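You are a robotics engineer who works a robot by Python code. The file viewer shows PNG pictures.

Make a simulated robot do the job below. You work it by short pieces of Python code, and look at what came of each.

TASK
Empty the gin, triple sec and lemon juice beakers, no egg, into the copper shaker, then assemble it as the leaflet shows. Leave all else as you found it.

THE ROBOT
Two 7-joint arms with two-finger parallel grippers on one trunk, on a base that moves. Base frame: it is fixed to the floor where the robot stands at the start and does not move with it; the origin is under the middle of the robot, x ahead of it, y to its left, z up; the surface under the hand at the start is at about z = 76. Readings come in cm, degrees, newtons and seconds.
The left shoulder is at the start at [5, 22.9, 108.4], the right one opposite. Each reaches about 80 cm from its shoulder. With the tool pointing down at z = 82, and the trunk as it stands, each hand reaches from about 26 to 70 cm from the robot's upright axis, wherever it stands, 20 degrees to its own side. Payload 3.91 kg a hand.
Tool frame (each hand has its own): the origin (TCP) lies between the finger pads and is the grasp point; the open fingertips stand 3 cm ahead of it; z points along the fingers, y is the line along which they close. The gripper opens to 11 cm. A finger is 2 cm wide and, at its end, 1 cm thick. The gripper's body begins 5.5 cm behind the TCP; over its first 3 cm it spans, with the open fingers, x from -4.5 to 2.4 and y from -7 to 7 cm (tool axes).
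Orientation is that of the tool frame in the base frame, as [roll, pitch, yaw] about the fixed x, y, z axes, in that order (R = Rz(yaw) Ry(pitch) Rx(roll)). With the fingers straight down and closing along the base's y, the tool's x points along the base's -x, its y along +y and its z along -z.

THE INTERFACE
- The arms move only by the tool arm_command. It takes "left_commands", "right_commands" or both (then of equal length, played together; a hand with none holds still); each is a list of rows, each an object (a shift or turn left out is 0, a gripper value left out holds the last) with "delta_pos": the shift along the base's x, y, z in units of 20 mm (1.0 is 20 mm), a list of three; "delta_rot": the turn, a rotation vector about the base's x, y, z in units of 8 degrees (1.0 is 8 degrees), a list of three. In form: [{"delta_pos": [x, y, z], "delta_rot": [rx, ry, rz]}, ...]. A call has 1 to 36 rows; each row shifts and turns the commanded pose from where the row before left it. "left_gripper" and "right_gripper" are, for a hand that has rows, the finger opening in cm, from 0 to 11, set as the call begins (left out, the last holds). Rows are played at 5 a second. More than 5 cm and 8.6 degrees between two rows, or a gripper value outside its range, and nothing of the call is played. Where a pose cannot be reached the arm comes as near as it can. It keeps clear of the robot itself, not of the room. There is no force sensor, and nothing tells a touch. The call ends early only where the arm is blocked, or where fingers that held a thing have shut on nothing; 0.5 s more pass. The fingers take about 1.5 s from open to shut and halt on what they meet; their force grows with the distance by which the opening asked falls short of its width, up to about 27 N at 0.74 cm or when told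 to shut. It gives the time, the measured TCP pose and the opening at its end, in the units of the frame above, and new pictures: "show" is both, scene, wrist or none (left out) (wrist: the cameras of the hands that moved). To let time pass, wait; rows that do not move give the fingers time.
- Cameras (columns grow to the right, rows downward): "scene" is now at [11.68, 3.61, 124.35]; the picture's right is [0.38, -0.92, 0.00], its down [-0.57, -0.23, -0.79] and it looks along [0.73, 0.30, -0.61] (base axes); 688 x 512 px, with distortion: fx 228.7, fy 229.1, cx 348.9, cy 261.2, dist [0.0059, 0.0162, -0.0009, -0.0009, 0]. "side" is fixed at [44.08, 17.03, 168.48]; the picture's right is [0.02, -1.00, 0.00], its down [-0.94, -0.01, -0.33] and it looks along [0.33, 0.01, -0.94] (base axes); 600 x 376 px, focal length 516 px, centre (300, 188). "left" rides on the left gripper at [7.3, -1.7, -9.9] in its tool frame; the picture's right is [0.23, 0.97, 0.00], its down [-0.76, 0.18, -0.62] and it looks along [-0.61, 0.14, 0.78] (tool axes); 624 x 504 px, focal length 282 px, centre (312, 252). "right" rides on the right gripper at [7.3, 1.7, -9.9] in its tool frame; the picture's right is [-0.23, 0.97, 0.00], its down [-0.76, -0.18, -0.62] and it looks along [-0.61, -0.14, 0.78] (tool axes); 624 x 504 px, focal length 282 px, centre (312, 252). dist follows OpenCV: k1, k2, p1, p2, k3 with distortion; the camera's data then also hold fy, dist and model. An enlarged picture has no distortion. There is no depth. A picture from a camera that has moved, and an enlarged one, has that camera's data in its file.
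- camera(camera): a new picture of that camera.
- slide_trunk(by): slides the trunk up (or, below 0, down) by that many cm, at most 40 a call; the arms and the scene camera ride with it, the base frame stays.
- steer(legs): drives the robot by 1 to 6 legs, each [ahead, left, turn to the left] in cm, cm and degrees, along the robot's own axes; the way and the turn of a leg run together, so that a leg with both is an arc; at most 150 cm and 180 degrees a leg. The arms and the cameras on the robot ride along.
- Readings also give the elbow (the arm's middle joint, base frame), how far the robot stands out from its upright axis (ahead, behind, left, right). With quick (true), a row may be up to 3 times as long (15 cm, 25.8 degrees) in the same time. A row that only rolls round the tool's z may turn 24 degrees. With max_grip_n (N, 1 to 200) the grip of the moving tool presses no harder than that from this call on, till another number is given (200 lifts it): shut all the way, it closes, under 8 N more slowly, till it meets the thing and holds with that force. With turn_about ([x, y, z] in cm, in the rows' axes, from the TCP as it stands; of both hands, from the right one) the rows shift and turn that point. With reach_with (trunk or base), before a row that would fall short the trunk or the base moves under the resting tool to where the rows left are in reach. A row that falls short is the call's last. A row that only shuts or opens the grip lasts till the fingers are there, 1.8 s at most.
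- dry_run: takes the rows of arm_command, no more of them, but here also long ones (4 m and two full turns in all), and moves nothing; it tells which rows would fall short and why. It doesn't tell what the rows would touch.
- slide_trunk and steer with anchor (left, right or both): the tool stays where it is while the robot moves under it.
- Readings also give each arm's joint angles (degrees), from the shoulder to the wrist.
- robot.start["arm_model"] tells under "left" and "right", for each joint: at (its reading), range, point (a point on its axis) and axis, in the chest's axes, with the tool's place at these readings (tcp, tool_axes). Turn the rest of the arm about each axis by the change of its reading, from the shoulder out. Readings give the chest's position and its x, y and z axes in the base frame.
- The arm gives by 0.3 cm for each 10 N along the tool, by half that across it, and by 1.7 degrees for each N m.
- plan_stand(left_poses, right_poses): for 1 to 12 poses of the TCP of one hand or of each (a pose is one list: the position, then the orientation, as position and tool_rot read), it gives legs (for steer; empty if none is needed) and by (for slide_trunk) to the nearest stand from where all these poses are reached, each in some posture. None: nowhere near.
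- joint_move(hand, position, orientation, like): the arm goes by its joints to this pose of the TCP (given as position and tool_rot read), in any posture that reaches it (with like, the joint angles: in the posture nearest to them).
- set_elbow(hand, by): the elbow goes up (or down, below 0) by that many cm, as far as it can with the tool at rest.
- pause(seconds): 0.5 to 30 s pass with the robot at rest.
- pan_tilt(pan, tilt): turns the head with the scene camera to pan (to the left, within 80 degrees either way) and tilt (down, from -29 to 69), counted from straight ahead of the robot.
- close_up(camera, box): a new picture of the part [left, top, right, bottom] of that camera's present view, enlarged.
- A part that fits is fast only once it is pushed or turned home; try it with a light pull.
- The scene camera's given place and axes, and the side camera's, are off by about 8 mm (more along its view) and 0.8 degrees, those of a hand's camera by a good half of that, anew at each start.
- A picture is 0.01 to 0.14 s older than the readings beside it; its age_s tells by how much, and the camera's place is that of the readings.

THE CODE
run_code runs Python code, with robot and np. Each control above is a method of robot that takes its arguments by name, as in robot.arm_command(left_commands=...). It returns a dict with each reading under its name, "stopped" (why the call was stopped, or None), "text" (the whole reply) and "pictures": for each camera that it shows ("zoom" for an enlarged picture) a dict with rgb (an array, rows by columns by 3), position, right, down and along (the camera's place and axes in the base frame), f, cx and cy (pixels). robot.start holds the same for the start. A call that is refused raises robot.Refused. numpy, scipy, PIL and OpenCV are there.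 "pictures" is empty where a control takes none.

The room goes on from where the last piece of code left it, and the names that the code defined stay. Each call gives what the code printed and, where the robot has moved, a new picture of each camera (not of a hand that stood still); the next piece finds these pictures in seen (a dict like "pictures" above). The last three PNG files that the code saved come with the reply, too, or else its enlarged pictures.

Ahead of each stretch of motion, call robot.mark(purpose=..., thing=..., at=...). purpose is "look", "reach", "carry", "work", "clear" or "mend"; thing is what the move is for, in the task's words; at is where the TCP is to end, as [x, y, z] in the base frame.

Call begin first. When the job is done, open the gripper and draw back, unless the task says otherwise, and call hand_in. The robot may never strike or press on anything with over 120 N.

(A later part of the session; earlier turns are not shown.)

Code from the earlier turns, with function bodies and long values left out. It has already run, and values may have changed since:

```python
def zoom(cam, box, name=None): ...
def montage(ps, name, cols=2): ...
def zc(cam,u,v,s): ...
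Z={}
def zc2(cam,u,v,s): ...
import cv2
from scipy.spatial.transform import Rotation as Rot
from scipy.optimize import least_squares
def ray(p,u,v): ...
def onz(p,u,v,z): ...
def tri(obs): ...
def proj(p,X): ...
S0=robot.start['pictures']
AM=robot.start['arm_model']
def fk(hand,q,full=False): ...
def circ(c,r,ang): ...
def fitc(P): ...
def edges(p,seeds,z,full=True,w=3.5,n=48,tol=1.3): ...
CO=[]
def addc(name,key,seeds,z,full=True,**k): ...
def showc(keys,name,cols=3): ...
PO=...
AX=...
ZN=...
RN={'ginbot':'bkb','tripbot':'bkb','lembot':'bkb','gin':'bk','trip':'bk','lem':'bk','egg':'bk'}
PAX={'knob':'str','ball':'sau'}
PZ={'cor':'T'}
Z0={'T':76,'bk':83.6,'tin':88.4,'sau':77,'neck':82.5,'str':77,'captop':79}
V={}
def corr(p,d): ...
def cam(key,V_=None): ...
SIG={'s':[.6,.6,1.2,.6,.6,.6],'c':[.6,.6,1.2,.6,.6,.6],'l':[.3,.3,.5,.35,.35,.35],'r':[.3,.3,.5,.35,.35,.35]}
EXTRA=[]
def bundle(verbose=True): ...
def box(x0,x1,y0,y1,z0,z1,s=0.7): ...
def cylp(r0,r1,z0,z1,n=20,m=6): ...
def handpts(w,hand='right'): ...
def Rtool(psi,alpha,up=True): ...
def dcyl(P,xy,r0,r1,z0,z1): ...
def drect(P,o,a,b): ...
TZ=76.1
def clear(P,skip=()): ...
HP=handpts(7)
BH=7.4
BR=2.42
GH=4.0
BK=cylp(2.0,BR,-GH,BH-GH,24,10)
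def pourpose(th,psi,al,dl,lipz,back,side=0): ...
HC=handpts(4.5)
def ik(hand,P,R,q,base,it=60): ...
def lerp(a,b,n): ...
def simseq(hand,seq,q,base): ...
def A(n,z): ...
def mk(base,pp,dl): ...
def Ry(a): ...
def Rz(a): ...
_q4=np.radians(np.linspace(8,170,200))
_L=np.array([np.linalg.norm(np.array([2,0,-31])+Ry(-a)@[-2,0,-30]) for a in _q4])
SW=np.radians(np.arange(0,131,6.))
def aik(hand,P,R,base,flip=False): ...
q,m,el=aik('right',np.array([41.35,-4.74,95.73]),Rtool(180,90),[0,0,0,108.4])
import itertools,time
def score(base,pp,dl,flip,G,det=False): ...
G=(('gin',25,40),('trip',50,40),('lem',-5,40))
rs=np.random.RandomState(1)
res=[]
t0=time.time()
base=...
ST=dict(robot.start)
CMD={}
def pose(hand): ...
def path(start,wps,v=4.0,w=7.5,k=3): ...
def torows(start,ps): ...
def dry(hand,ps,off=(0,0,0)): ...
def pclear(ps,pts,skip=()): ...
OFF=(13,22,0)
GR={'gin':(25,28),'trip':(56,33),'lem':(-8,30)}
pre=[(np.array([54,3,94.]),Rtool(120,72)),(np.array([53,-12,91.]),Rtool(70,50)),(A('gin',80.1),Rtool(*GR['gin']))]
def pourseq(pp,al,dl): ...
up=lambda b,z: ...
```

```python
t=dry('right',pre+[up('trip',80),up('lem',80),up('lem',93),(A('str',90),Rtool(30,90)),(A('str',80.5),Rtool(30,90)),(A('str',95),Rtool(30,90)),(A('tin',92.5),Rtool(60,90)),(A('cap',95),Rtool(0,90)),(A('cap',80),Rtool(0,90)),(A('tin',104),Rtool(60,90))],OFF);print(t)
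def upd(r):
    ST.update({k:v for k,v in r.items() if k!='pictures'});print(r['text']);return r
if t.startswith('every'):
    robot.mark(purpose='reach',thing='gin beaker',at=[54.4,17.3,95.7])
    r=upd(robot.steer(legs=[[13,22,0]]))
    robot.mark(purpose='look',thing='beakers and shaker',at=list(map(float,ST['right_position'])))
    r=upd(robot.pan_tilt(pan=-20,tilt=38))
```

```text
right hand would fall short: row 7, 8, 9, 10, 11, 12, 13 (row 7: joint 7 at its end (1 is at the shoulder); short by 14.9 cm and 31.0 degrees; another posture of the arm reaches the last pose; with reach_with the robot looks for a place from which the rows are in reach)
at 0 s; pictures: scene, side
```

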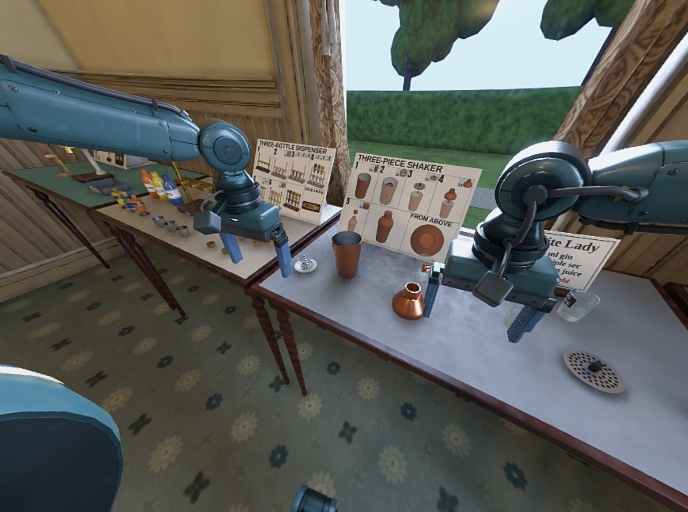

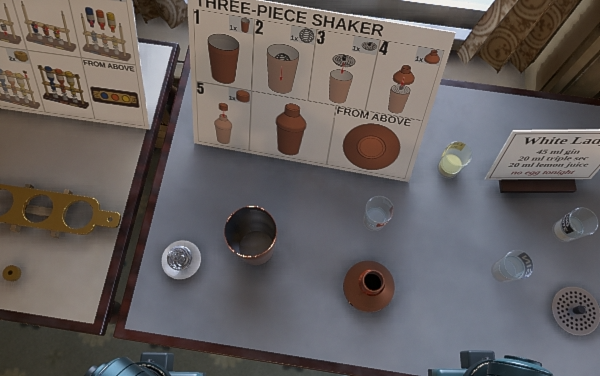

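```python
def tail(p1,p2): return [(A('str',90),Rtool(p1,90)),(A('str',80.5),Rtool(p1,90)),(A('str',95),Rtool(p1,90)),(A('tin',92.5),Rtool(p2,90)),(A('cap',90),Rtool(p1,90)),(A('cap',80),Rtool(p1,90))]
for p1,p2 in((-90,-90),(-60,-30),(100,150)):
    print(p1,dry('right',pre+[up('trip',80),up('lem',80),up('lem',93)]+tail(p1,p2),OFF)[:130])
for al in(30,35,40,45):
    L=Rtool(-3,al)
    print(al,dry('right',pre+[up('trip',80),(A('lem',88)-[10,0,0],L),(A('lem',80),L),(A('lem',88)-[10,0,0],L)]+tail(30,60),OFF)[:130])
base=[13,22,0,108.4]
for n,P,R in [(b,*up(b,z)) for b in GR for z in(80,92)]+[('lem40',A('lem',80),Rtool(-3,40)),('gin35',A('gin',80),Rtool(25,35))]:
    q,m,el=aik('right',P,R,base);print(n,P[2]);print(q[[7,11,15]].round(0))
```

```text
-90 every row is in reach
-60 every row is in reach
100 right hand would fall short: row 7, 8, 9, 10, 11, 12 (row 7: joint 7 at its end (1 is at the shoulder); short by 23.8 cm and 84.0 
30 right hand would fall short: row 8, 9, 10, 11, 12, 13 (row 8: joint 7 at its end (1 is at the shoulder); short by 12.4 cm and 32.0
35 right hand would fall short: row 8, 9, 10, 11, 12, 13 (row 8: joint 7 at its end (1 is at the shoulder); short by 12.5 cm and 31.0
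40 right hand would fall short: row 8, 9, 10, 11, 12, 13 (row 8: joint 7 at its end (1 is at the shoulder); short by 12.5 cm and 28.0
45 right hand would fall short: row 8, 9, 10, 11, 12, 13 (row 8: joint 7 at its end (1 is at the shoulder); short by 12.5 cm and 27.0
gin 80.0
[[  -7.   36.   21.   99. -102.   54.  -46.]
 [ -14.   54.   10.   99.  -88.   35.  -43.]
 [ -16.   72.   -4.   99.  -64.   17.  -53.]]
gin 92.0
[[  -2.   45.   26.  109. -103.   64.  -28.]
 [ -16.   63.   23.  109.  -91.   44.  -25.]
 [ -48.   80.   39.  109.  -73.   25.  -30.]]
trip 80.0
[[  28.   33.  -22.   86. -102.   59.  -47.]
 [  39.   46.  -47.   86.  -85.   42.  -46.]
 [  62.   53.  -82.   86.  -60.   26.  -55.]]
trip 92.0
[[  38.   37.  -21.   95. -102.   68.  -32.]
 [  52.   52.  -47.   95.  -86.   51.  -31.]
 [  80.   58.  -87.   95.  -65.   33.  -37.]]
lem 80.0
[[  34.   30.  -26.   76. -170.   44.   34.]
 [  45.   41.  -52.   76. -168.   41.   56.]
 [  64.   47.  -85.   76. -167.   38.   79.]]
lem 92.0
[[  43.   34.  -25.   86. -162.   60.   30.]
 [  57.   47.  -52.   86. -154.   54.   48.]
 [  80.   52.  -88.   86. -149.   46.   67.]]
lem40 80.0
[[  39.   31.  -26.   73. -155.   52.   20.]
 [  50.   42.  -52.   73. -147.   45.   37.]
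 [  68.   47.  -85.   73. -142.   37.   55.]]
gin35 80.0
[[  -5.   38.   20.  101. -109.   60.  -38.]
 [ -12.   56.    9.  101.  -97.   42.  -33.]
 [ -13.   74.   -6.  101.  -82.   23.  -33.]]
at 0 s; pictures: scene, side
```

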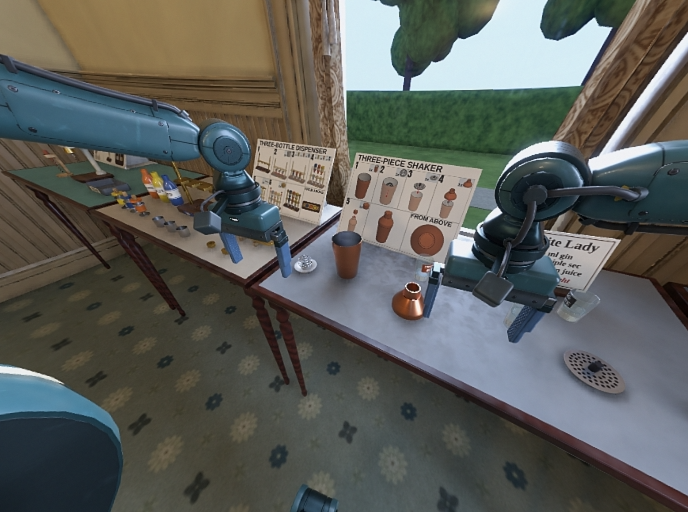

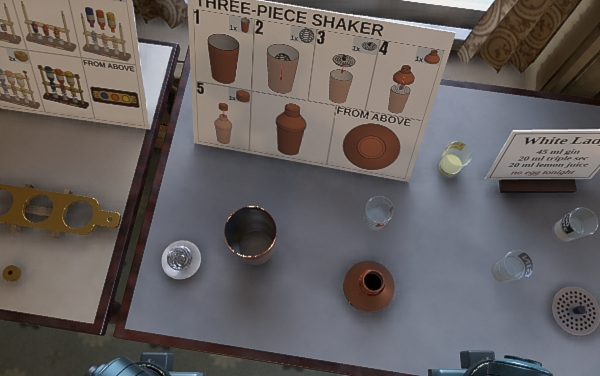

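```python
robot.mark(purpose='reach',thing='gin beaker',at=[54.4,17.3,95.7])
r=upd(robot.steer(legs=[[13,22,0]]))
robot.mark(purpose='look',thing='beakers and shaker',at=list(map(float,ST['right_position'])))
r=upd(robot.pan_tilt(pan=-20,tilt=38))
```

```text
time_s: 2.7
left_position: [53.51, 55.7, 96.62]
left_tool_rot: [179.9, -0.1, 179.8]
left_grip_width: 11.0
left_joint angles: [-29.6, 123.7, 26.8, 111.4, 115.1, -73.6, 34.0]
left_elbow: [28.55, 70.53, 123.19]
right_position: [54.25, 17.43, 95.7]
right_tool_rot: [180.0, 0.1, 179.7]
right_grip_width: 11.0
right_joint angles: [109.9, 23.2, -101.8, 102.9, -73.0, 82.6, -103.3]
right_elbow: [45.37, -11.36, 118.2]
trunk travel left (down, up): [-30.4, 19.9]
robot x, y, heading: [12.79, 22.29, 0.2]
stands out: [45.9, 29.5, 55.6, 39.3]
chest position: [12.85, 22.35, 108.39]
chest axes: [[1.0, -0.0039, 0.0], [0.0039, 1.0, 0.0002], [0.0, -0.0002, 1.0]]
head pan, tilt: [22.4, 37.9]
time_s: 4.2
left_position: [53.52, 55.74, 96.62]
left_tool_rot: [179.9, -0.1, 179.8]
left_grip_width: 11.0
left_joint angles: [-29.6, 123.7, 26.8, 111.4, 115.1, -73.6, 34.0]
left_elbow: [28.55, 70.53, 123.19]
right_position: [54.26, 17.46, 95.71]
right_tool_rot: [180.0, 0.1, 179.7]
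right_grip_width: 11.0
right_joint angles: [109.9, 23.3, -101.8, 102.9, -73.0, 82.6, -103.3]
right_elbow: [45.37, -11.36, 118.2]
trunk travel left (down, up): [-30.4, 19.9]
robot x, y, heading: [12.81, 22.32, 0.2]
stands out: [45.9, 29.5, 55.6, 39.3]
chest position: [12.86, 22.39, 108.39]
chest axes: [[1.0, -0.0039, 0.0], [0.0039, 1.0, 0.0], [0.0, 0.0, 1.0]]
head pan, tilt: [-20.0, 37.9]
at 4 s; pictures: scene, right, left, side
```

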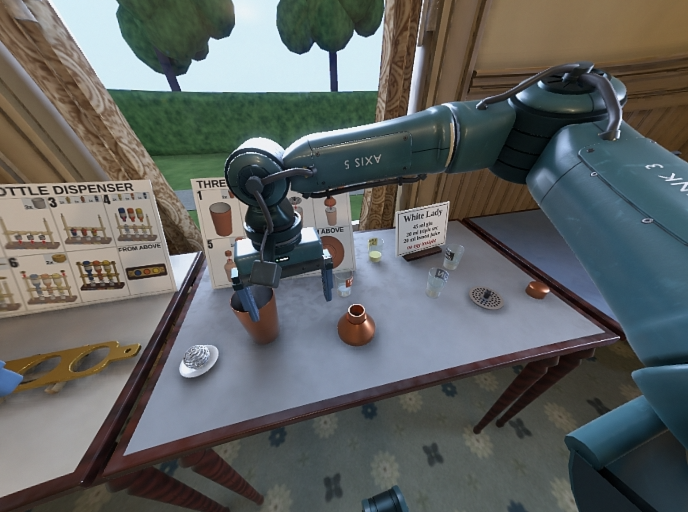

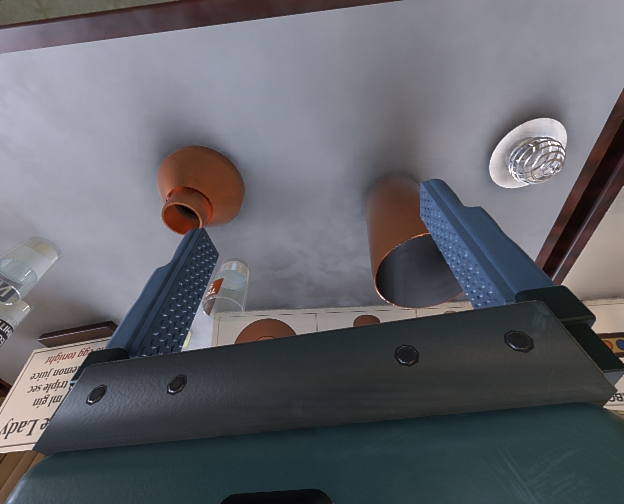

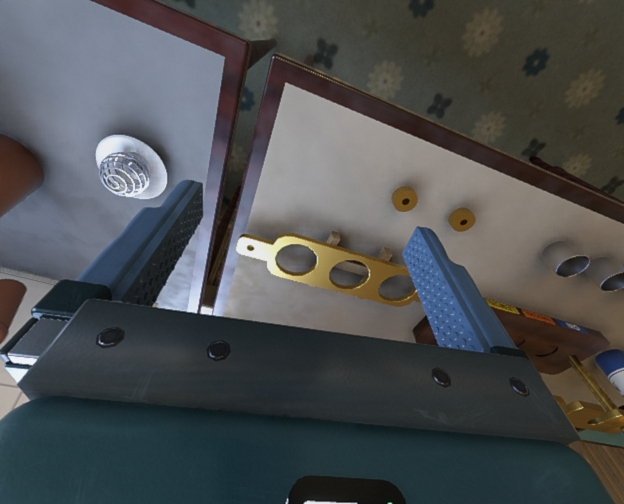

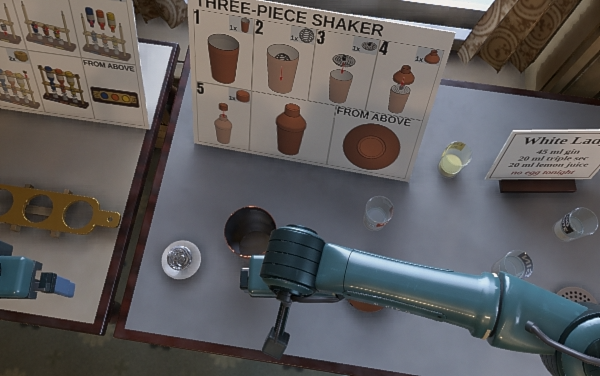

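```python
CN={'s':'side','c':'scene','l':'left','r':'right'};FULL={}
def look(key,X,rad):
    c=CN[key[0]];sh=key.split('_')[0]
    if sh not in FULL: FULL[sh]=robot.camera(camera=c)['pictures'][c];Z[sh+'_full']=FULL[sh]
    p=corr(FULL[sh],V['cam_'+key[0]]);X=np.array(X,float)
    uv=proj(p,np.r_[X+rad*np.eye(3),X-rad*np.eye(3)]);m=(uv.max(0)+uv.min(0))/2;h=(uv.max(0)-uv.min(0))/2
    H,W=p['rgb'].shape[:2];s=min(max(h[0],h[1]*W/H,W/12),W/2)
    Z[key]=zc2(c,float(m[0]),float(m[1]),float(s));Z[key]['pose']={h:pose(h) for h in('left','right')};return Z[key]
def C3(n): return np.r_[V['xy_'+AX.get(n,n)],V['z_'+ZN.get(n,n)]],V['r_'+RN.get(n,n)][0]
def over(keys,name,cols=3,extra=(),names=None):
    ps=[]
    for k in keys:
        im=Z[k]['rgb'].copy();p=cam(k)
        for c,r in [C3(n) for n in (names if names is not None else {o[0] for o in CO})]+list(extra):
            P=circ(c,r,np.linspace(0,2*np.pi,36,endpoint=False))
            if ((P-p['position'])@p['along']).min()<1: continue
            for u,v in proj(p,P):
                if abs(u)<2e3 and abs(v)<2e3: cv2.circle(im,(int(u),int(v)),1,(0,255,0),-1)
        ps.append({'rgb':im})
    montage(ps,name,cols)
look('r1_dome',A('dome',79),6);look('r1_tin',A('tin',84),7.5);look('r1_ball',A('sau',77),4.5)
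look('l1_ball',A('sau',77),4.5);look('l1_cor',[50,50,76],4.5);look('r1_trip',A('trip',80),4.5)
over(['r1_dome','r1_tin','r1_ball','l1_ball','l1_cor','r1_trip'],'a.png')
look('c1_dome',A('dome',82),6);look('c1_ball',[62,32,78],6);look('c1_cor',[50,50,76],4);look('c1_str',[52,-39,77],5);look('c1_gin',[70,-17,80],5)
over(['c1_dome','c1_ball','c1_cor','c1_str','c1_gin'],'b.png')
```

```text
at 4 s; pictures: a.png
```

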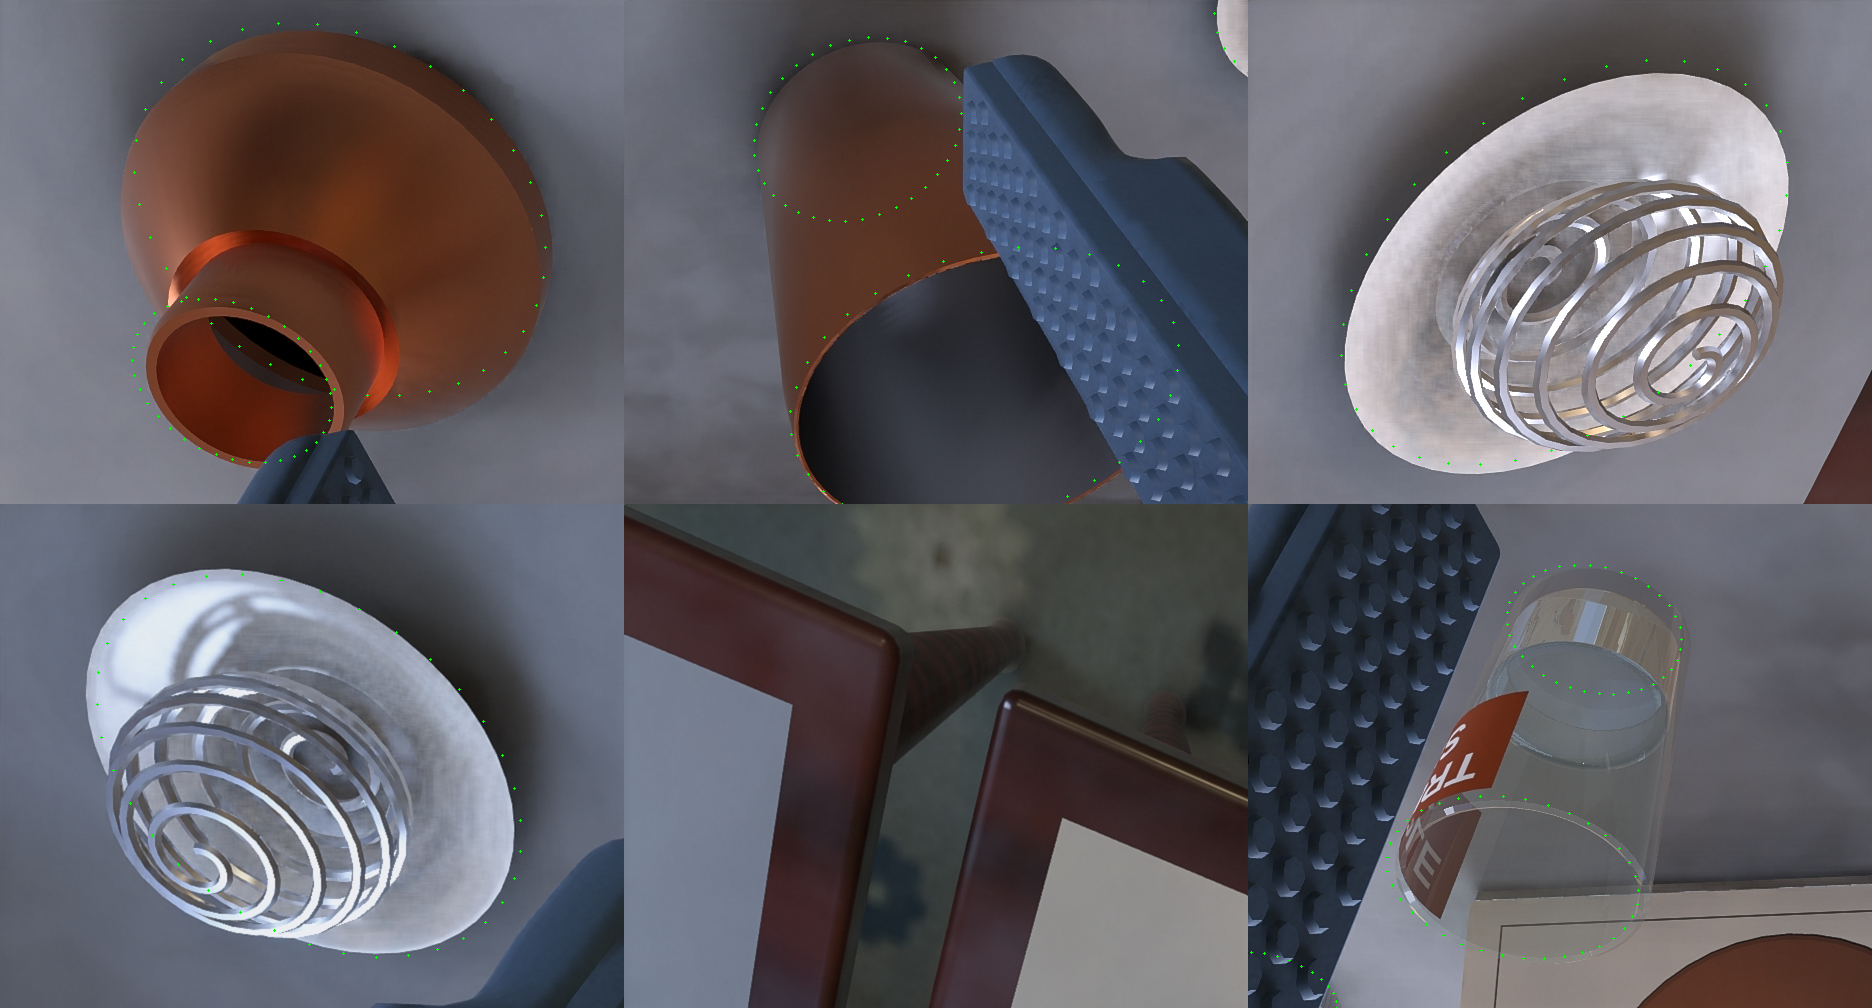

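View /workdir/runs/start0/b.png

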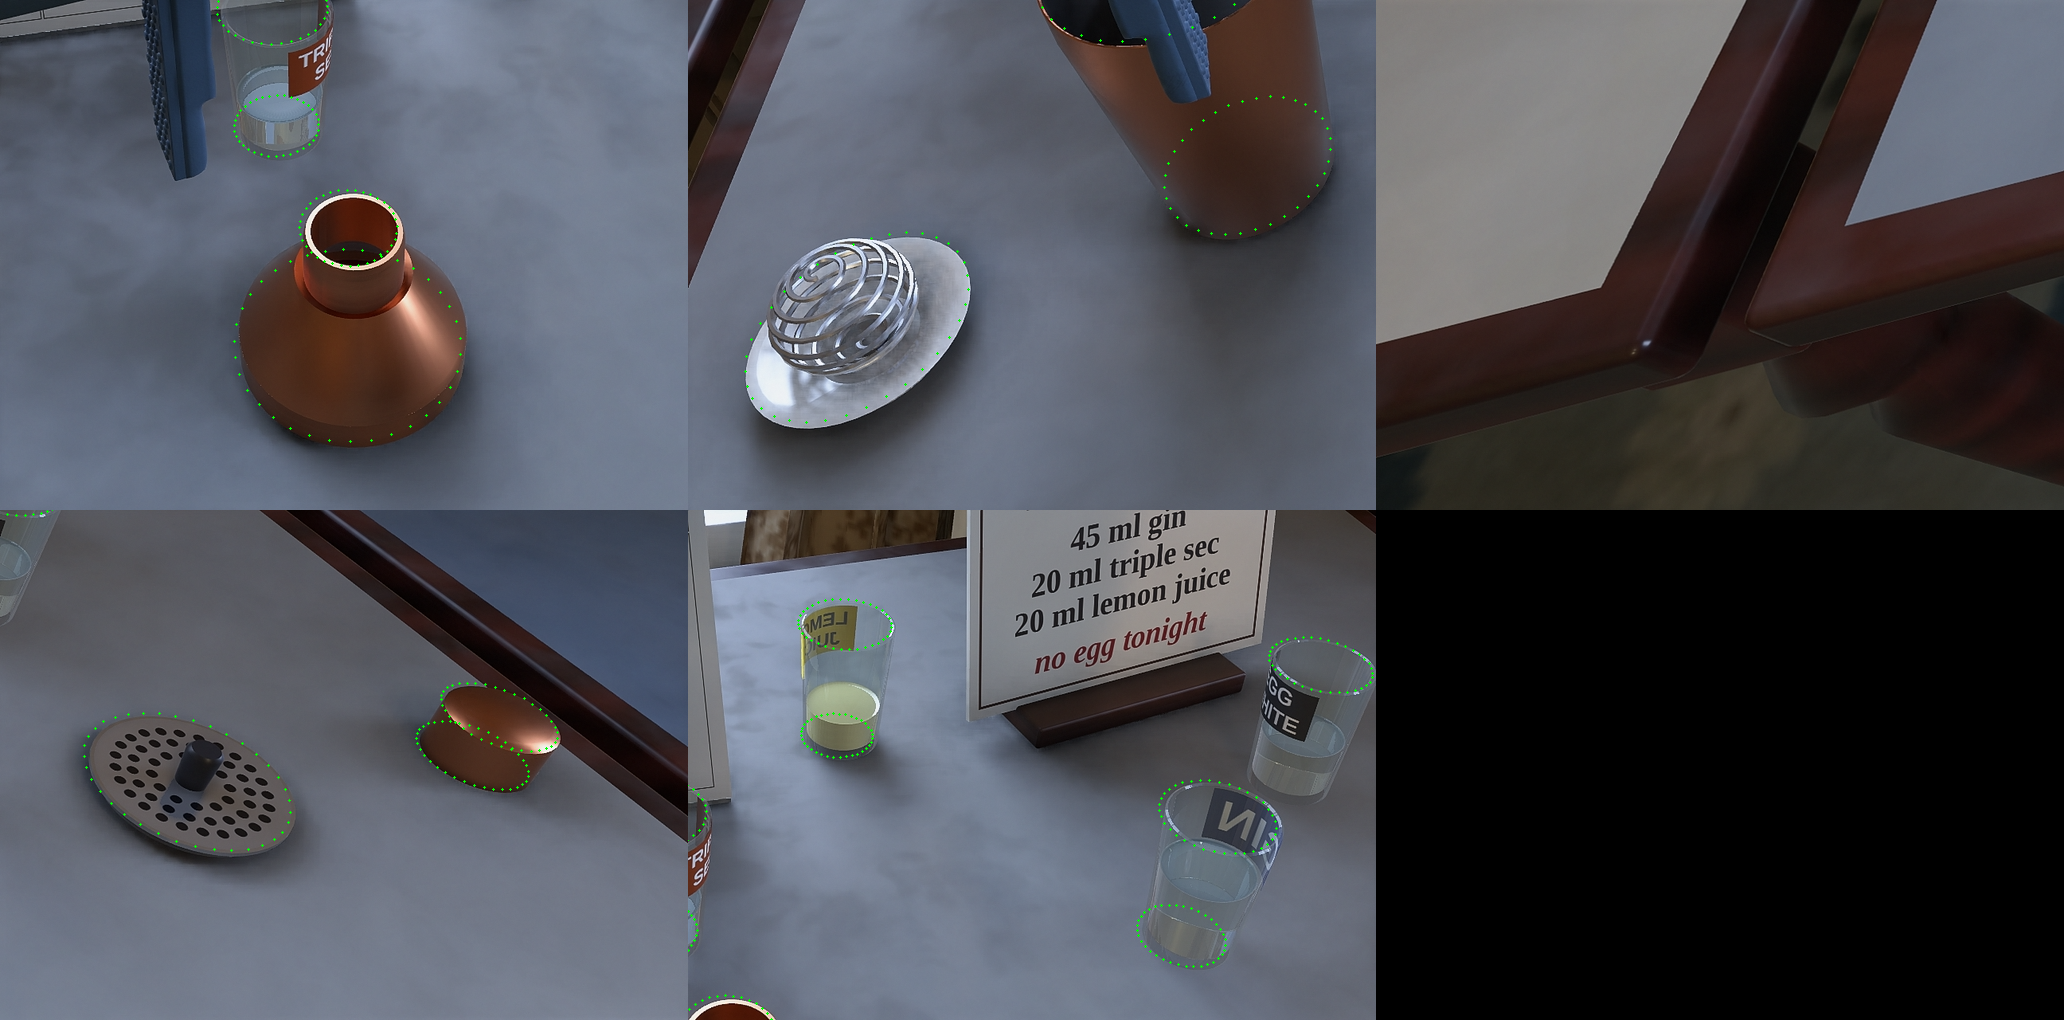

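```python
zz=lambda n:C3(n)[0][2]
def ad(n,k,s,full=True,**kw): addc(n,k,s,zz(n),full,**kw)
ad('neck','r1_dome',[(258,468),(190,441),(146,365),(215,306),(300,337),(345,412)],False)
ad('domebot','r1_dome',[(225,46),(305,30),(400,53),(500,132),(550,235)],False)
ad('tin','r1_tin',[(213,499),(187,469),(174,425),(210,340),(280,287),(372,257)],False,w=2.5)
ad('sau','r1_ball',[(315,453),(225,473),(97,365),(200,165),(415,73),(540,185),(535,235)],False)
ad('sau','l1_ball',[(108,265),(86,185),(220,65),(410,143),(514,320),(380,449),(310,437)],False)
ad('neck','c1_dome',[(305,232),(354,193),(404,232),(354,270)])
ad('domebot','c1_dome',[(243,375),(280,425),(352,447),(425,420),(460,370)],False)
ad('sau','c1_ball',[(75,325),(57,380),(118,428),(230,378),(283,285),(230,237),(205,239)],False)
ad('str','c1_str',[(84,250),(150,205),(260,250),(296,310),(235,345),(130,310)],w=2.5)
ad('captop','c1_str',[(443,190),(466,175),(530,196),(560,230),(538,244)],False,w=2.5)
ad('capbot','c1_str',[(419,232),(440,264),(497,283),(525,277)],False,w=2.5)
ad('gin','c1_gin',[(474,298),(520,272),(594,320),(550,346)],w=2.5)
ad('lem','c1_gin',[(113,115),(158,90),(208,117),(162,141)],w=2.5)
PO+=[('cor','l1_cor',168.5,201.5),('cor2','l1_cor',438.5,313.5),('cor','c1_cor',468.5,226),('cor2','c1_cor',226,288),('knob','c1_str',204,240),('cardBR','c1_gin',574,133),('cardBL','c1_gin',283,211),('cardBL','s_card',112,273),('leafBR','s_leafR',252,282),('leafBR','r1_trip',228,396)]
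_corr=corr
def corr(p,d):
    q=_corr(p,d[:6]);return q
def cam(key,V_=None):
    V_=V_ or V;sh=key.split('_')[0]
    q=corr(Z[key],V_['cam_'+key[0]]+V_.get('shot_'+sh,np.zeros(6)))
    q['f']=q['f']*(1+V_['fs']['sclr'.index(key[0])]/100)
    if sh in('c','l','r'):
        s=V_['stand0'];R=Rz(np.radians(s[2]));q['position']=R@q['position']+[s[0],s[1],0]
        for a in('right','down','along'): q[a]=R@q[a]
    return q
V['fs']=np.zeros(4);V['stand0']=np.zeros(3)
def bundle(verbose=True,fsig=.3):
    names=[]
    def need(n,v):
        if n not in V: V[n]=np.atleast_1d(np.array(v,float))
        if n not in names: names.append(n)
    for c in 'sclr': need('cam_'+c,np.zeros(6))
    need('fs',0);need('stand0',0)
    keys=sorted({o[1] for o in CO}|{o[1] for o in PO})
    for k in keys:
        if k[0]!='s': need('shot_'+k.split('_')[0],np.zeros(6))
    for n,k,pts in CO:
        zn=ZN.get(n,n);need('z_'+zn,Z0.get(zn,80));p=cam(k)
        c,r=fitc(np.array([onz(p,u,v,V['z_'+zn][0]) for u,v in pts]))
        need('xy_'+AX.get(n,n),c[:2]);need('r_'+RN.get(n,n),r)
    for n in sorted({o[0] for o in PO}):
        X,_=tri([(cam(k),u,v) for m,k,u,v in PO if m==n])
        need('xy_'+PAX.get(n,n),X[:2]);need('z_'+PZ.get(n,n),X[2])
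    sz=[len(V[n]) for n in names];off=np.r_[0,np.cumsum(sz)]
    def res(x,detail=False):
        W={n:x[off[i]:off[i+1]] for i,n in enumerate(names)};C={k:cam(k,W) for k in keys};R=[];D=[]
        for n,k,pts in CO:
            p=C[k];c=np.r_[W['xy_'+AX.get(n,n)],W['z_'+ZN.get(n,n)]];r=W['r_'+RN.get(n,n)][0]
            d=p['along']+((pts[:,0]-p['cx'])/p['f'])[:,None]*p['right']+((pts[:,1]-p['cy'])/p['f'])[:,None]*p['down']
            P=p['position']+d*((c[2]-p['position'][2])/d[:,2])[:,None]
            e=np.hypot(*(P-c)[:,:2].T)-r;R.append(e/0.04*np.sqrt(5/len(e)));D.append((n,k,round(float(e.mean()),2),round(float(e.std()),2)))
        for n,k,u,v in PO:
            p=C[k];X=np.r_[W['xy_'+PAX.get(n,n)],W['z_'+PZ.get(n,n)]]
            e=(proj(p,X)[0]-[u,v]);R.append(e/2.0);D.append((n,k,*e.round(1).tolist()))
        for n in names:
            if n.startswith('cam_'): R.append(W[n]/SIG[n[4]])
            if n.startswith('shot_'): R.append(W[n]/np.array([.06,.06,.06,.08,.08,.08]))
        R+=[(W['z_T']-76)/0.3,W['fs']/fsig,W['stand0']/[.15,.15,.15]]
        for f in EXTRA: R.append(np.atleast_1d(f(W)))
        return (W,D) if detail else np.concatenate(R)
    s=least_squares(res,np.concatenate([V[n] for n in names]),loss='soft_l1',f_scale=2,max_nfev=25)
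    W,D=res(s.x,True);V.update(W);sd=np.sqrt(np.diag(np.linalg.pinv(s.jac.T@s.jac)))
    if verbose:
        print('cost',s.cost)
        for i,n in enumerate(names):
            if verbose is True or any(n.startswith(v) for v in verbose): print(n,V[n],'+-',sd[off[i]:off[i+1]] if not n.startswith('shot') else '')
    return D
SIG['c'][2]=2
D=bundle();print([d for d in D if (abs(d[2])>.04 or abs(d[3])>.04) and d[0] in {o[0] for o in CO} or abs(d[2])>2.5 or abs(d[3])>2.5])
```

```text
neck r1_dome 48 [57.89  4.17 83.09] 1.83
domebot r1_dome 48 [57.81  4.27 76.21] 4.51
tin r1_tin 43 [64.73 24.84 88.57] 4.21
sau r1_ball 48 [61.98 38.16 77.11] 3.56
sau l1_ball 48 [62.26 37.85 77.11] 3.56
neck c1_dome 48 [56.62  5.44 83.09] 1.88
domebot c1_dome 47 [56.33  5.51 76.21] 4.63
sau c1_ball 48 [60.27 40.15 77.11] 3.62
str c1_str 33 [ 53.17 -32.08  77.02] 4.47
captop c1_str 46 [ 50.15 -47.43  78.7 ] 2.29
capbot c1_str 48 [ 50.07 -47.23  76.21] 2.28
gin c1_gin 40 [ 60.29 -19.95  83.58] 2.56
lem c1_gin 32 [ 80.59 -10.9   83.58] 2.36
cost 111.79879729422237
cam_s [ 0.35 -0.3  -0.73 -0.41  0.04 -0.11] +- [0.2  0.28 0.43 0.14 0.11 0.18]
cam_c [ 0.91 -0.14  2.92  0.01 -0.07  0.71] +- [0.15 0.21 0.27 0.09 0.17 0.13]
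cam_l [ 0.11 -0.27 -0.27  0.6   0.2   0.29] +- [0.21 0.22 0.24 0.23 0.21 0.17]
cam_r [ 0.11 -0.34 -0.04  0.32  0.03  0.14] +- [0.15 0.19 0.23 0.14 0.15 0.16]
fs [ 0.09 -0.42 -0.01  0.03] +- [0.28 0.25 0.29 0.28]
stand0 [0.02 0.02 0.01] +- [0.1  0.11 0.07]
shot_c1 [-0.02  0.01  0.01  0.04 -0.02  0.  ] +- 
shot_c [ 0.02 -0.01 -0.   -0.04  0.02  0.01] +- 
shot_l1 [ 0.01  0.02  0.03 -0.02  0.05 -0.03] +- 
shot_l [-0.01 -0.03 -0.03  0.05 -0.04  0.04] +- 
shot_r1 [-0.04 -0.02 -0.02  0.03 -0.03  0.01] +- 
shot_r [ 0.05  0.01  0.02 -0.01  0.03 -0.01] +- 
z_tin [88.59] +- [0.22]
xy_tin [64.05 24.86] +- [0.23 0.17]
r_tin [4.11] +- [0.02]
z_sau [77.19] +- [0.24]
xy_sau [61.41 38.16] +- [0.23 0.18]
r_sau [3.52] +- [0.02]
z_neck [83.1] +- [0.23]
xy_dome [57.29  4.54] +- [0.21 0.18]
r_neck [1.81] +- [0.01]
z_str [76.93] +- [0.25]
xy_str [ 53.69 -31.52] +- [0.26 0.3 ]
r_str [4.22] +- [0.02]
z_bk [83.6] +- [0.23]
xy_gin [ 60.44 -19.64] +- [0.25 0.26]
r_bk [2.4] +- [0.01]
xy_trip [69.57  3.2 ] +- [0.25 0.21]
xy_egg [ 68.11 -31.7 ] +- [0.29 0.32]
xy_lem [ 80.12 -11.27] +- [0.3  0.26]
z_captop [78.69] +- [0.24]
xy_cap [ 50.54 -45.76] +- [0.28 0.38]
r_captop [2.2] +- [0.02]
z_T [76.2] +- [0.24]
r_capbot [2.19] +- [0.04]
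r_tinbot [3.18] +- [0.03]
r_domebot [4.55] +- [0.03]
r_bkb [1.99] +- [0.02]
z_ball [78.66] +- [0.25]
xy_cardBL [ 77.55 -17.98] +- [0.34 0.31]
z_cardBL [77.39] +- [0.35]
xy_cardBR [ 78.14 -37.29] +- [0.37 0.39]
z_cardBR [77.87] +- [0.32]
xy_cor [49.29 47.13] +- [0.2  0.19]
xy_cor2 [50.05 52.72] +- [0.21 0.21]
z_cor2 [76.05] +- [0.26]
z_knob [78.95] +- [0.25]
xy_leafBL [84.46 37.86] +- [0.43 0.29]
z_leafBL [76.53] +- [0.37]
xy_leafBR [77.24 -3.57] +- [0.31 0.26]
z_leafBR [76.42] +- [0.3]
xy_leafTR [92.07 -6.12] +- [0.42 0.3 ]
z_leafTR [102.62] +- [0.29]
[('str', 's_str', -0.05, 0.02), ('str', 'r_str', -0.05, 0.04), ('trip', 's_trip', 0.05, 0.02), ('trip', 'c_dome', -0.03, 0.07), ('tripbot', 's_trip', -0.02, 0.05), ('str', 'c1_str', 0.06, 0.05), ('lem', 'c1_gin', -0.11, 0.05), ('cardBR', 'c1_gin', -6.6, -5.8)]
at 4 s; pictures: none, as the robot has not moved
```

```python
PO[:]=[o for o in PO if not(o[0]=='cardBR' and o[1]=='c_egg')]
TZ=76.15;cBL=np.r_[V['xy_cardBL']+[0,.2],77.6];lBR=np.r_[V['xy_leafBR'],76.3]
GR['gin']=(15,33)
Rg=Rtool(*GR['gin']);Pg=A('gin',TZ+GH)
wp=[(np.array([53,-2,95.]),Rtool(105,70)),(np.array([53,-18,89.]),Rtool(40,45)),(Pg-7*Rg[:,2],Rg)]
ps=path(pose('right'),wp,w=8.2,k=3);print(len(ps),pclear(ps,handpts(8)))
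ks=[up('gin',80),up('gin',93)]+pourseq(25,33,-55)+[up('gin',93),up('gin',80)]
print(dry('right',wp+ks))
base=[12.86,22.39,0.2,108.4]
simseq('right',[('0',*pose('right'))]+[(str(i),*p) for i,p in enumerate(wp+ks)],ST['right_joint angles'],base)
```

```text
25 [('gin', 1.5), ('table', 5.3), ('str', 5.5), ('tin', 6.4)]
right hand would fall short: row 6, 7, 8, 9, 10, 11, 12 (row 6: joint 1, 2 at its end (1 is at the shoulder); short by 10.2 cm and 2.0 degrees; another posture of the arm reaches the last pose; with reach_with the robot looks for a place from which the rows are in reach)
0        [101.  66. -95. 111. -67.  83. -61.] 0.0 [ 32. -28. 111.]
1        [ 76. 102. -89. 114. -62.  39. -45.] 0.0 [ 14. -31. 110.]
2        [ 27. 102. -65. 116. -62.  -6. -32.] 0.0 [ 17. -31. 113.]
3        [  10.   86.  -42.  106.   24.   -7. -124.] 0.0 [ 20. -31. 105.]
4        [  -0.  111.  -26.  115.   44.   -3. -123.] 0.0 [ 20. -30. 119.]
5        [-64. 145.  64. 123.  31. -63. -74.] 16.5 [ 42. -17. 119.]
6        [-64. 145.  64. 110.  81. -27. -92.] 15.3 [ 42. -17. 119.]
7        [ -64.  145.   57.   99.  162.  -24. -153.] 10.6 [ 42. -17. 119.]
8        [ -64.  145.   73.   91.  162.  -42. -148.] 21.0 [ 42. -17. 120.]
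9        [ -64.  145.   63.  105.  120.  -23. -120.] 18.8 [ 42. -17. 119.]
10       [-64. 145.  64. 123.  31. -63. -74.] 16.5 [ 42. -17. 119.]
11       [  -2.  112.  -25.  115.   24.   -2. -102.] 8.5 [ 20. -30. 119.]
12       [-64.  95.  27. 106. -35.  -7. -59.] 0.0 [ 22. -31. 108.]
at 4 s; pictures: scene, side
```

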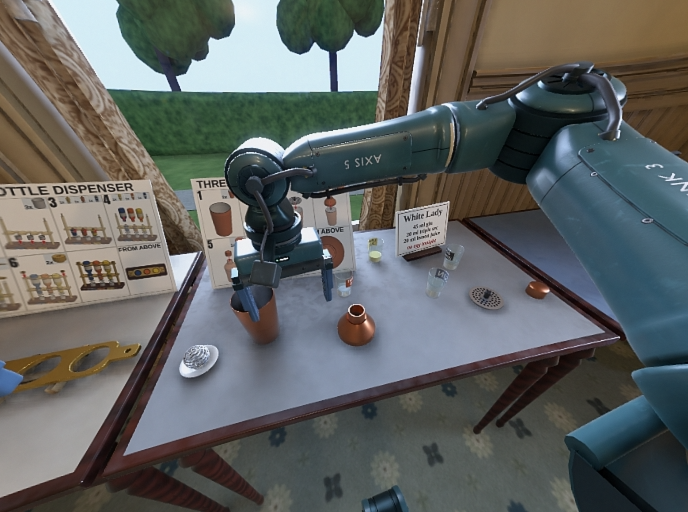

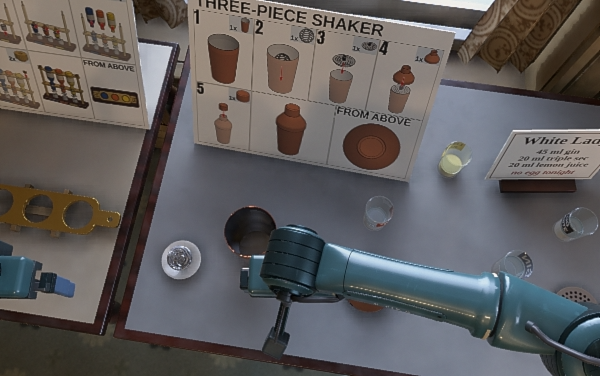

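```python
q,m,el=aik('right',*pose('right'),base)
for k in(8,10,12): print(q[k].round(0),el[k].round(0))
for psi,al,q0 in((40,35,ST['right_joint angles']),(25,33,q[11])):
    GR['gin']=(psi,al);Rg=Rtool(*GR['gin'])
    wp=[(np.array([56,-3,93.5]),Rtool(110,70)),(np.array([55,-20,88.]),Rtool(psi+20,45)),(Pg-7*Rg[:,2],Rg)]
    ks=[up('gin',80),up('gin',88)]+pourseq(30,al,-55)+[up('gin',88),up('gin',80)]
    print(psi,al,dry('right',wp+ks))
    simseq('right',[('0',*pose('right'))]+[(str(i),*p) for i,p in enumerate(wp+ks+[up('trip',80),up('lem',80)])],q0,base)
```

```text
[  65.   12.  -48.  103. -111.  128. -105.] [46. -5. 97.]
[  73.   17.  -58.  103. -102.  119. -101.] [ 47.  -8. 100.]
[  81.   22.  -68.  103.  -94.  110. -100.] [ 47. -10. 105.]
40 35 every row is in reach
0        [ 99.  62. -96. 103. -67.  84. -71.] 0.0 [ 34. -27. 111.]
1        [ 73.  92. -86.  95. -46.  57. -75.] 0.0 [ 19. -32. 108.]
2        [ 57.  95. -85.  95. -22.  34. -89.] 0.0 [ 18. -32. 109.]
3        [ 47.  84. -75.  91. -27.  28. -85.] 0.0 [ 22. -31. 105.]
4        [ 47.  90. -64.  97. -40.  34. -67.] 0.0 [ 20. -31. 108.]
5        [  63.   21.  -69.  118. -155.   79.   55.] 0.0 [ 45. -10.  95.]
6        [  69.   25.  -66.  106. -107.   66.   62.] 0.0 [ 45. -12.  99.]
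7        [ 68.  26. -66.  92. -76.  62.  55.] 0.0 [ 45. -12.  98.]
8        [ 63.  22. -62.  74. -47.  70.  52.] 0.0 [ 45. -10.  96.]
9        [ 80.  29. -78. 100. -83.  54.  60.] 0.0 [ 46. -14. 104.]
10       [  87.   24.  -93.  118. -148.   67.   77.] 0.0 [ 47. -11. 107.]
11       [ 75.  90. -92.  97. -40.  34. -67.] 0.0 [ 20. -31. 108.]
12       [ 53.  84. -82.  91. -25.  28. -87.] 0.0 [ 22. -31. 106.]
13       [ 62.  54. -83.  86. -59.  26. -56.] 0.0 [ 36. -24.  99.]
14       [  50.   44.  -60.   77. -162.   40.   62.] 2.0 [ 37. -21.  94.]
25 33 every row is in reach
0        [ 81.  62. -73. 103. -73.  92. -68.] 0.0 [ 34. -27. 106.]
1        [ 59.  97. -75. 104. -51.  42. -59.] 0.0 [ 17. -31. 110.]
2        [ 60. 100. -92. 108. -18.  13. -85.] 0.0 [ 15. -31. 110.]
3        [ 50.  87. -83. 100. -22.   8. -82.] 0.0 [ 21. -31. 106.]
4        [ 48.  94. -69. 107. -59.  15. -39.] 0.0 [ 18. -32. 109.]
5        [  61.   21.  -68.  118. -158.   78.   55.] 0.0 [ 44. -10.  94.]
6        [  68.   25.  -65.  107. -111.   66.   64.] 0.0 [ 45. -12.  98.]
7        [ 67.  26. -65.  94. -79.  61.  58.] 0.0 [ 45. -12.  98.]
8        [ 63.  23. -62.  76. -49.  68.  54.] 0.0 [ 44. -11.  96.]
9        [ 80.  29. -78. 101. -86.  53.  62.] 0.0 [ 46. -14. 104.]
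10       [  85.   25.  -93.  118. -151.   68.   77.] 0.0 [ 47. -11. 106.]
11       [ 70.  94. -89. 107. -63.  17. -36.] 0.0 [ 18. -32. 108.]
12       [ 47.  87. -79. 100. -24.   8. -80.] 0.0 [ 21. -31. 106.]
13       [ 62.  54. -83.  86. -59.  26. -56.] 0.0 [ 36. -24.  99.]
14       [  50.   44.  -60.   77. -162.   40.   62.] 2.0 [ 37. -21.  94.]
at 4 s; pictures: scene, side
```

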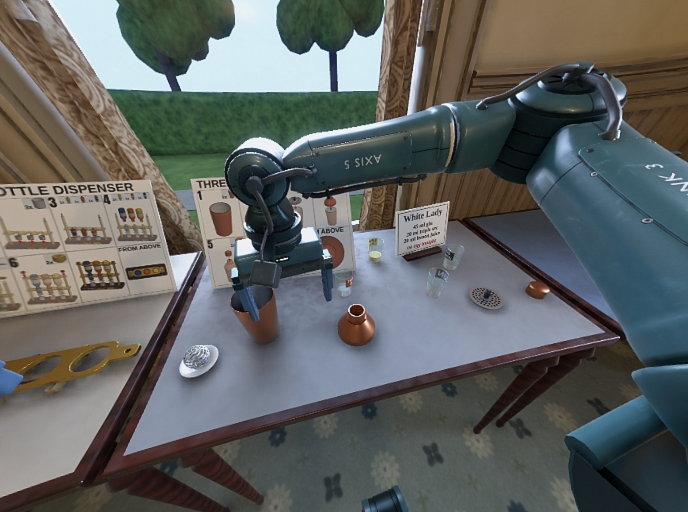

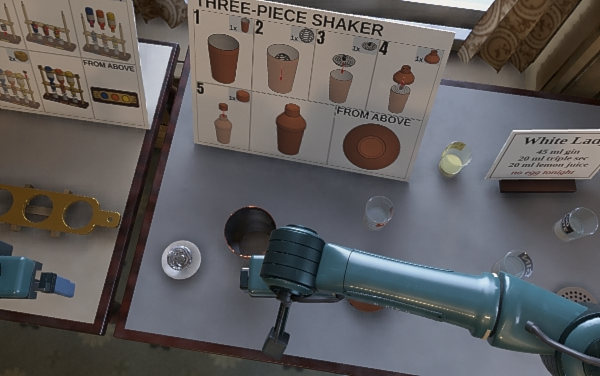

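```python
def cur(hand): return CMD.get(hand) or pose(hand)
def play(hand,ps,grip=None,**kw):
    rows=torows(cur(hand),ps);assert len(rows)<=36,len(rows)
    a={hand+'_commands':rows,**kw}
    if grip is not None: a[hand+'_gripper']=grip
    r=robot.arm_command(**a);ST.update({k:v for k,v in r.items() if k!='pictures'});CMD[hand]=ps[-1][:2]
    P,R=pose(hand);print(hand,'t',r['time_s'],'pos',P,'err',P-ps[-1][0],np.degrees(Rot.from_matrix(R@ps[-1][1].T).as_rotvec()),'grip',r[hand+'_grip_width'],'q',r[hand+'_joint angles'],'chest',r.get('chest position'))
    if r['stopped'] or np.linalg.norm(P-ps[-1][0])>1: print(r['text'])
    return r
GR['gin']=(42,33);Rg=Rtool(*GR['gin'])
wp=[(np.array([56,-3,93.5]),Rtool(115,70)),(np.array([55,-20,88.]),Rtool(60,43)),(Pg-7.5*Rg[:,2],Rg)]
ps=path(pose('right'),wp,w=8.2,k=3);print(len(ps),pclear(ps,handpts(7.5)))
ks=[up('gin',80),up('gin',88)]+pourseq(38,33,-55)+[up('gin',88),up('gin',80)]
t=dry('right',ps+ks);print(t)
if t.startswith('every'):
    robot.mark(purpose='reach',thing='gin beaker',at=Pg.tolist())
    r=play('right',ps,7.5)
```

```text
22 [('gin', 0.6), ('str', 4.5), ('table', 5.6), ('tin', 6.4)]
every row is in reach
right t 8.9 pos [ 55.57 -23.92  84.25] err [-0.2  -0.07  0.02] [-0.28  0.15  0.03] grip 7.49 q [89.2, 94.9, -114.6, 92.9, -23.5, 38.7, -90.3] chest [12.86, 22.39, 108.38]
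at 9 s; pictures: scene, right, side
```

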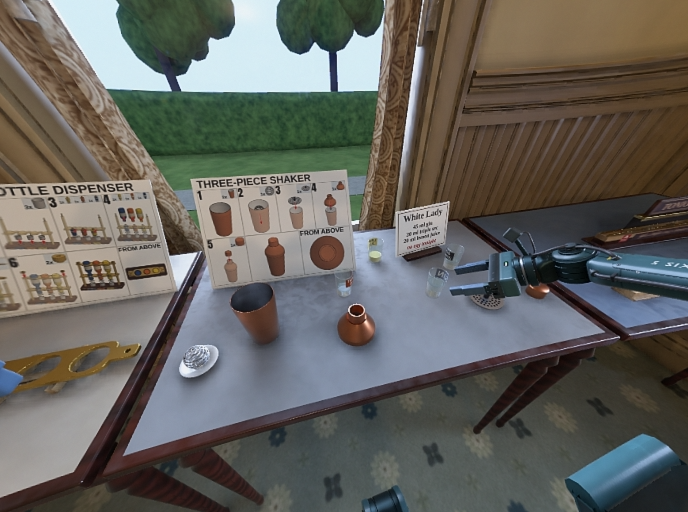

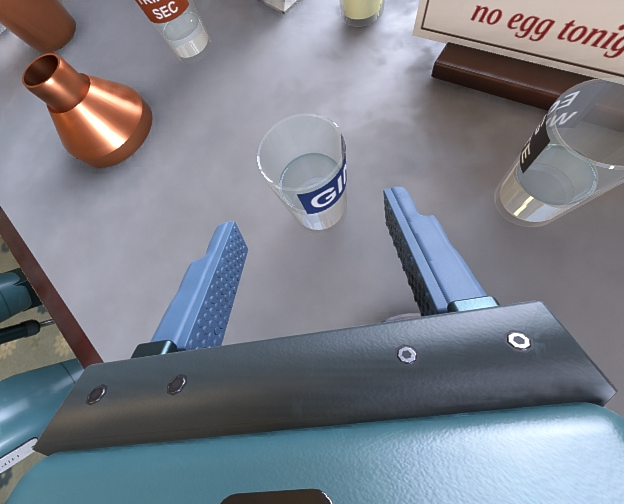

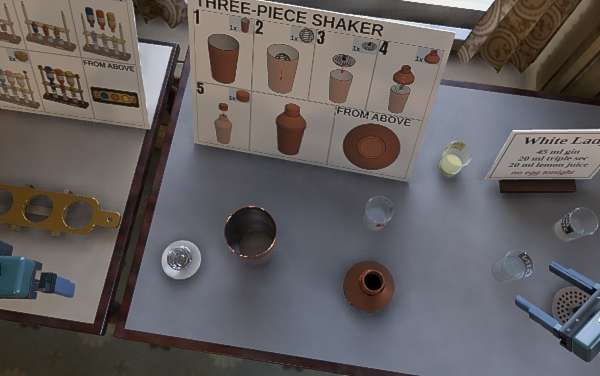

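```python
look('r2_gin',A('gin',81),4.5);look('r2_dome',A('dome',79.5),6.5);look('r2_egg',A('egg',80),5);look('c1_tin',A('tin',83),8)
over(['r2_gin','r2_dome','r2_egg','c1_tin'],'a.png',2)
print(Z['r2_gin']['position'],pose('right')[0]+pose('right')[1]@[7.3,1.7,-9.9])
```

```text
[ 53.58 -28.04  95.97] [ 53.52 -28.02  95.79]
at 9 s; pictures: a.png
```

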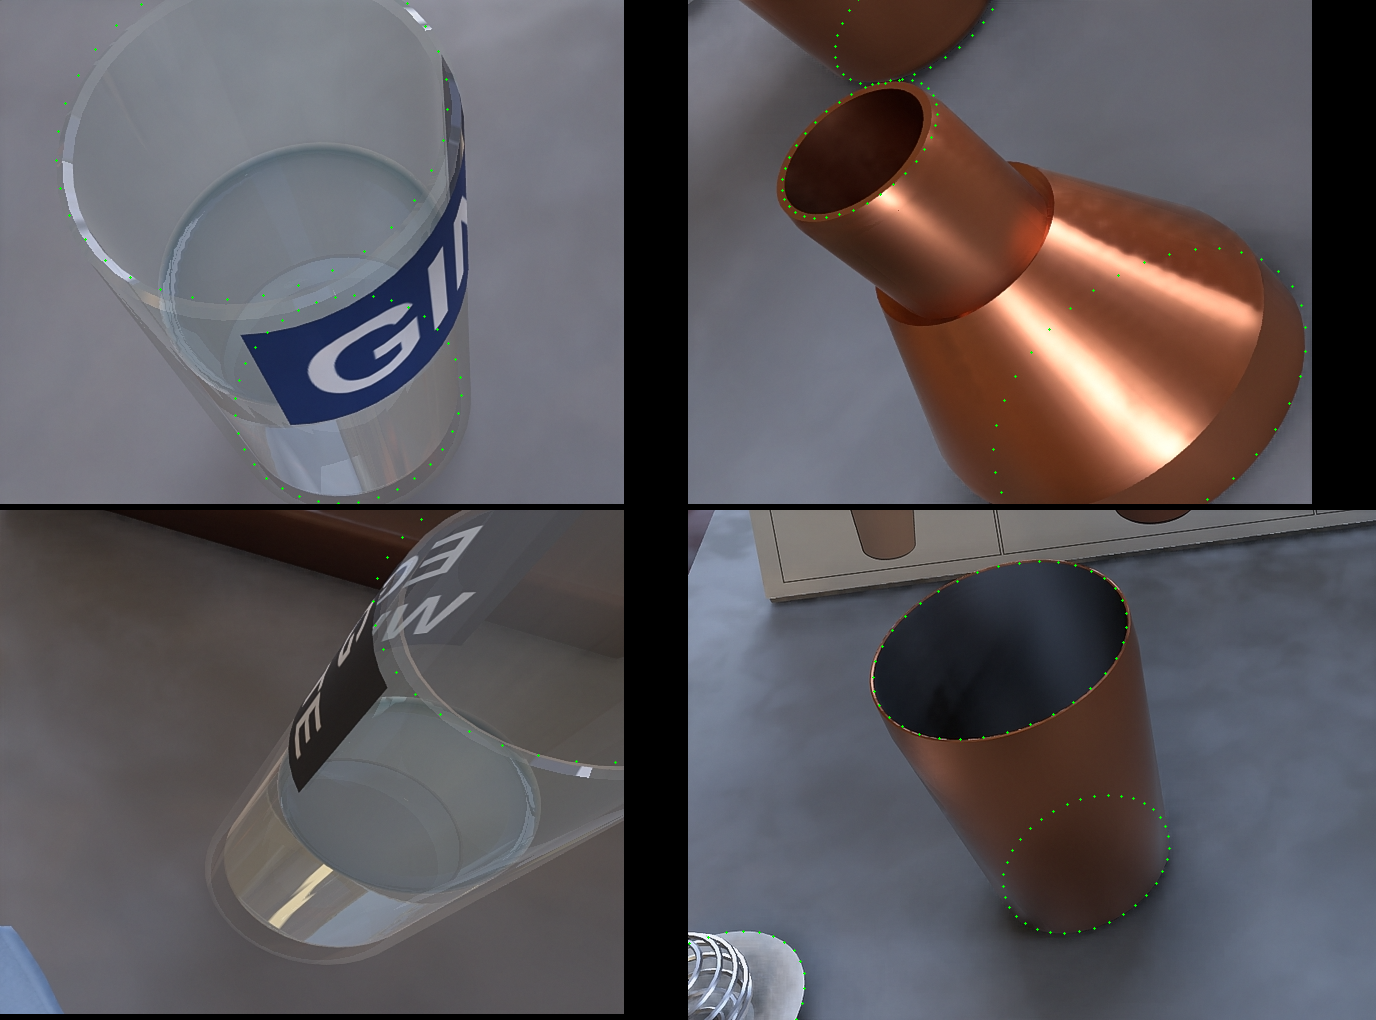

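```python
ad('gin','r2_gin',[(148,5),(85,80),(62,170),(105,272),(215,320),(350,275),(440,175),(453,90),(415,8)],False)
ad('neck','r2_dome',[(89,185),(140,108),(208,81),(243,115),(200,185),(125,222)])
ad('domebot','r2_dome',[(580,265),(617,335),(595,425),(530,497)],False)
ad('tin','c1_tin',[(186,172),(350,52),(439,108),(268,229)],w=2)
D=bundle(['cam_r','xy_gin','xy_tin','z_T','z_tin','xy_dome','z_bk','xy_trip','xy_lem','shot_r'])
TZ=float(V['z_T'][0]);Pg=A('gin',TZ+GH)
ps=path(cur('right'),[(Pg-4*Rg[:,2],Rg),(Pg,Rg)],v=2.2,k=2);c=pclear(ps,handpts(7.5));print(len(ps),c)
assert c[0][1]>0.8
robot.mark(purpose='reach',thing='gin beaker',at=Pg.tolist())
r=play('right',ps)
r=play('right',[cur('right')],0,max_grip_n=18)
```

```text
gin r2_gin 37 [ 59.87 -19.96  83.6 ] 2.36
neck r2_dome 48 [56.63  3.95 83.1 ] 1.78
domebot r2_dome 46 [56.62  3.92 76.2 ] 4.45
tin c1_tin 45 [63.51 26.64 88.59] 4.27
cost 111.9991119252728
cam_r [ 0.03 -0.39  0.04  0.32  0.08  0.16] +- [0.11 0.09 0.21 0.12 0.11 0.13]
shot_r1 [-0.06 -0.02 -0.05  0.03 -0.05  0.01] +- 
shot_r2 [ 0.01 -0.01  0.04 -0.01  0.04  0.02] +- 
shot_r [ 0.05  0.02  0.01 -0.01  0.02 -0.02] +- 
z_tin [88.55] +- [0.19]
xy_tin [64.01 24.79] +- [0.14 0.12]
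xy_dome [57.23  4.49] +- [0.12 0.07]
z_bk [83.56] +- [0.19]
xy_gin [ 60.4  -19.69] +- [0.14 0.09]
xy_trip [69.52  3.14] +- [0.14 0.09]
xy_lem [ 80.07 -11.33] +- [0.17 0.11]
z_T [76.15] +- [0.19]
6 [('gin', 1.4), ('table', 1.5), ('str', 3.0), ('egg', 5.5)]
right t 10.4 pos [ 60.36 -19.74  79.97] err [-0.04 -0.05 -0.18] [ 0.17 -0.11 -0.02] grip 7.49 q [83.5, 82.3, -117.0, 88.3, -9.0, 30.1, -101.0] chest [12.86, 22.39, 108.38]
right t 12.0 pos [ 60.36 -19.71  79.98] err [-0.04 -0.02 -0.17] [ 0.13 -0.15  0.  ] grip 4.58 q [83.5, 82.3, -116.9, 88.4, -9.1, 30.0, -101.0] chest [12.86, 22.39, 108.38]
at 12 s; pictures: scene, right, side
```

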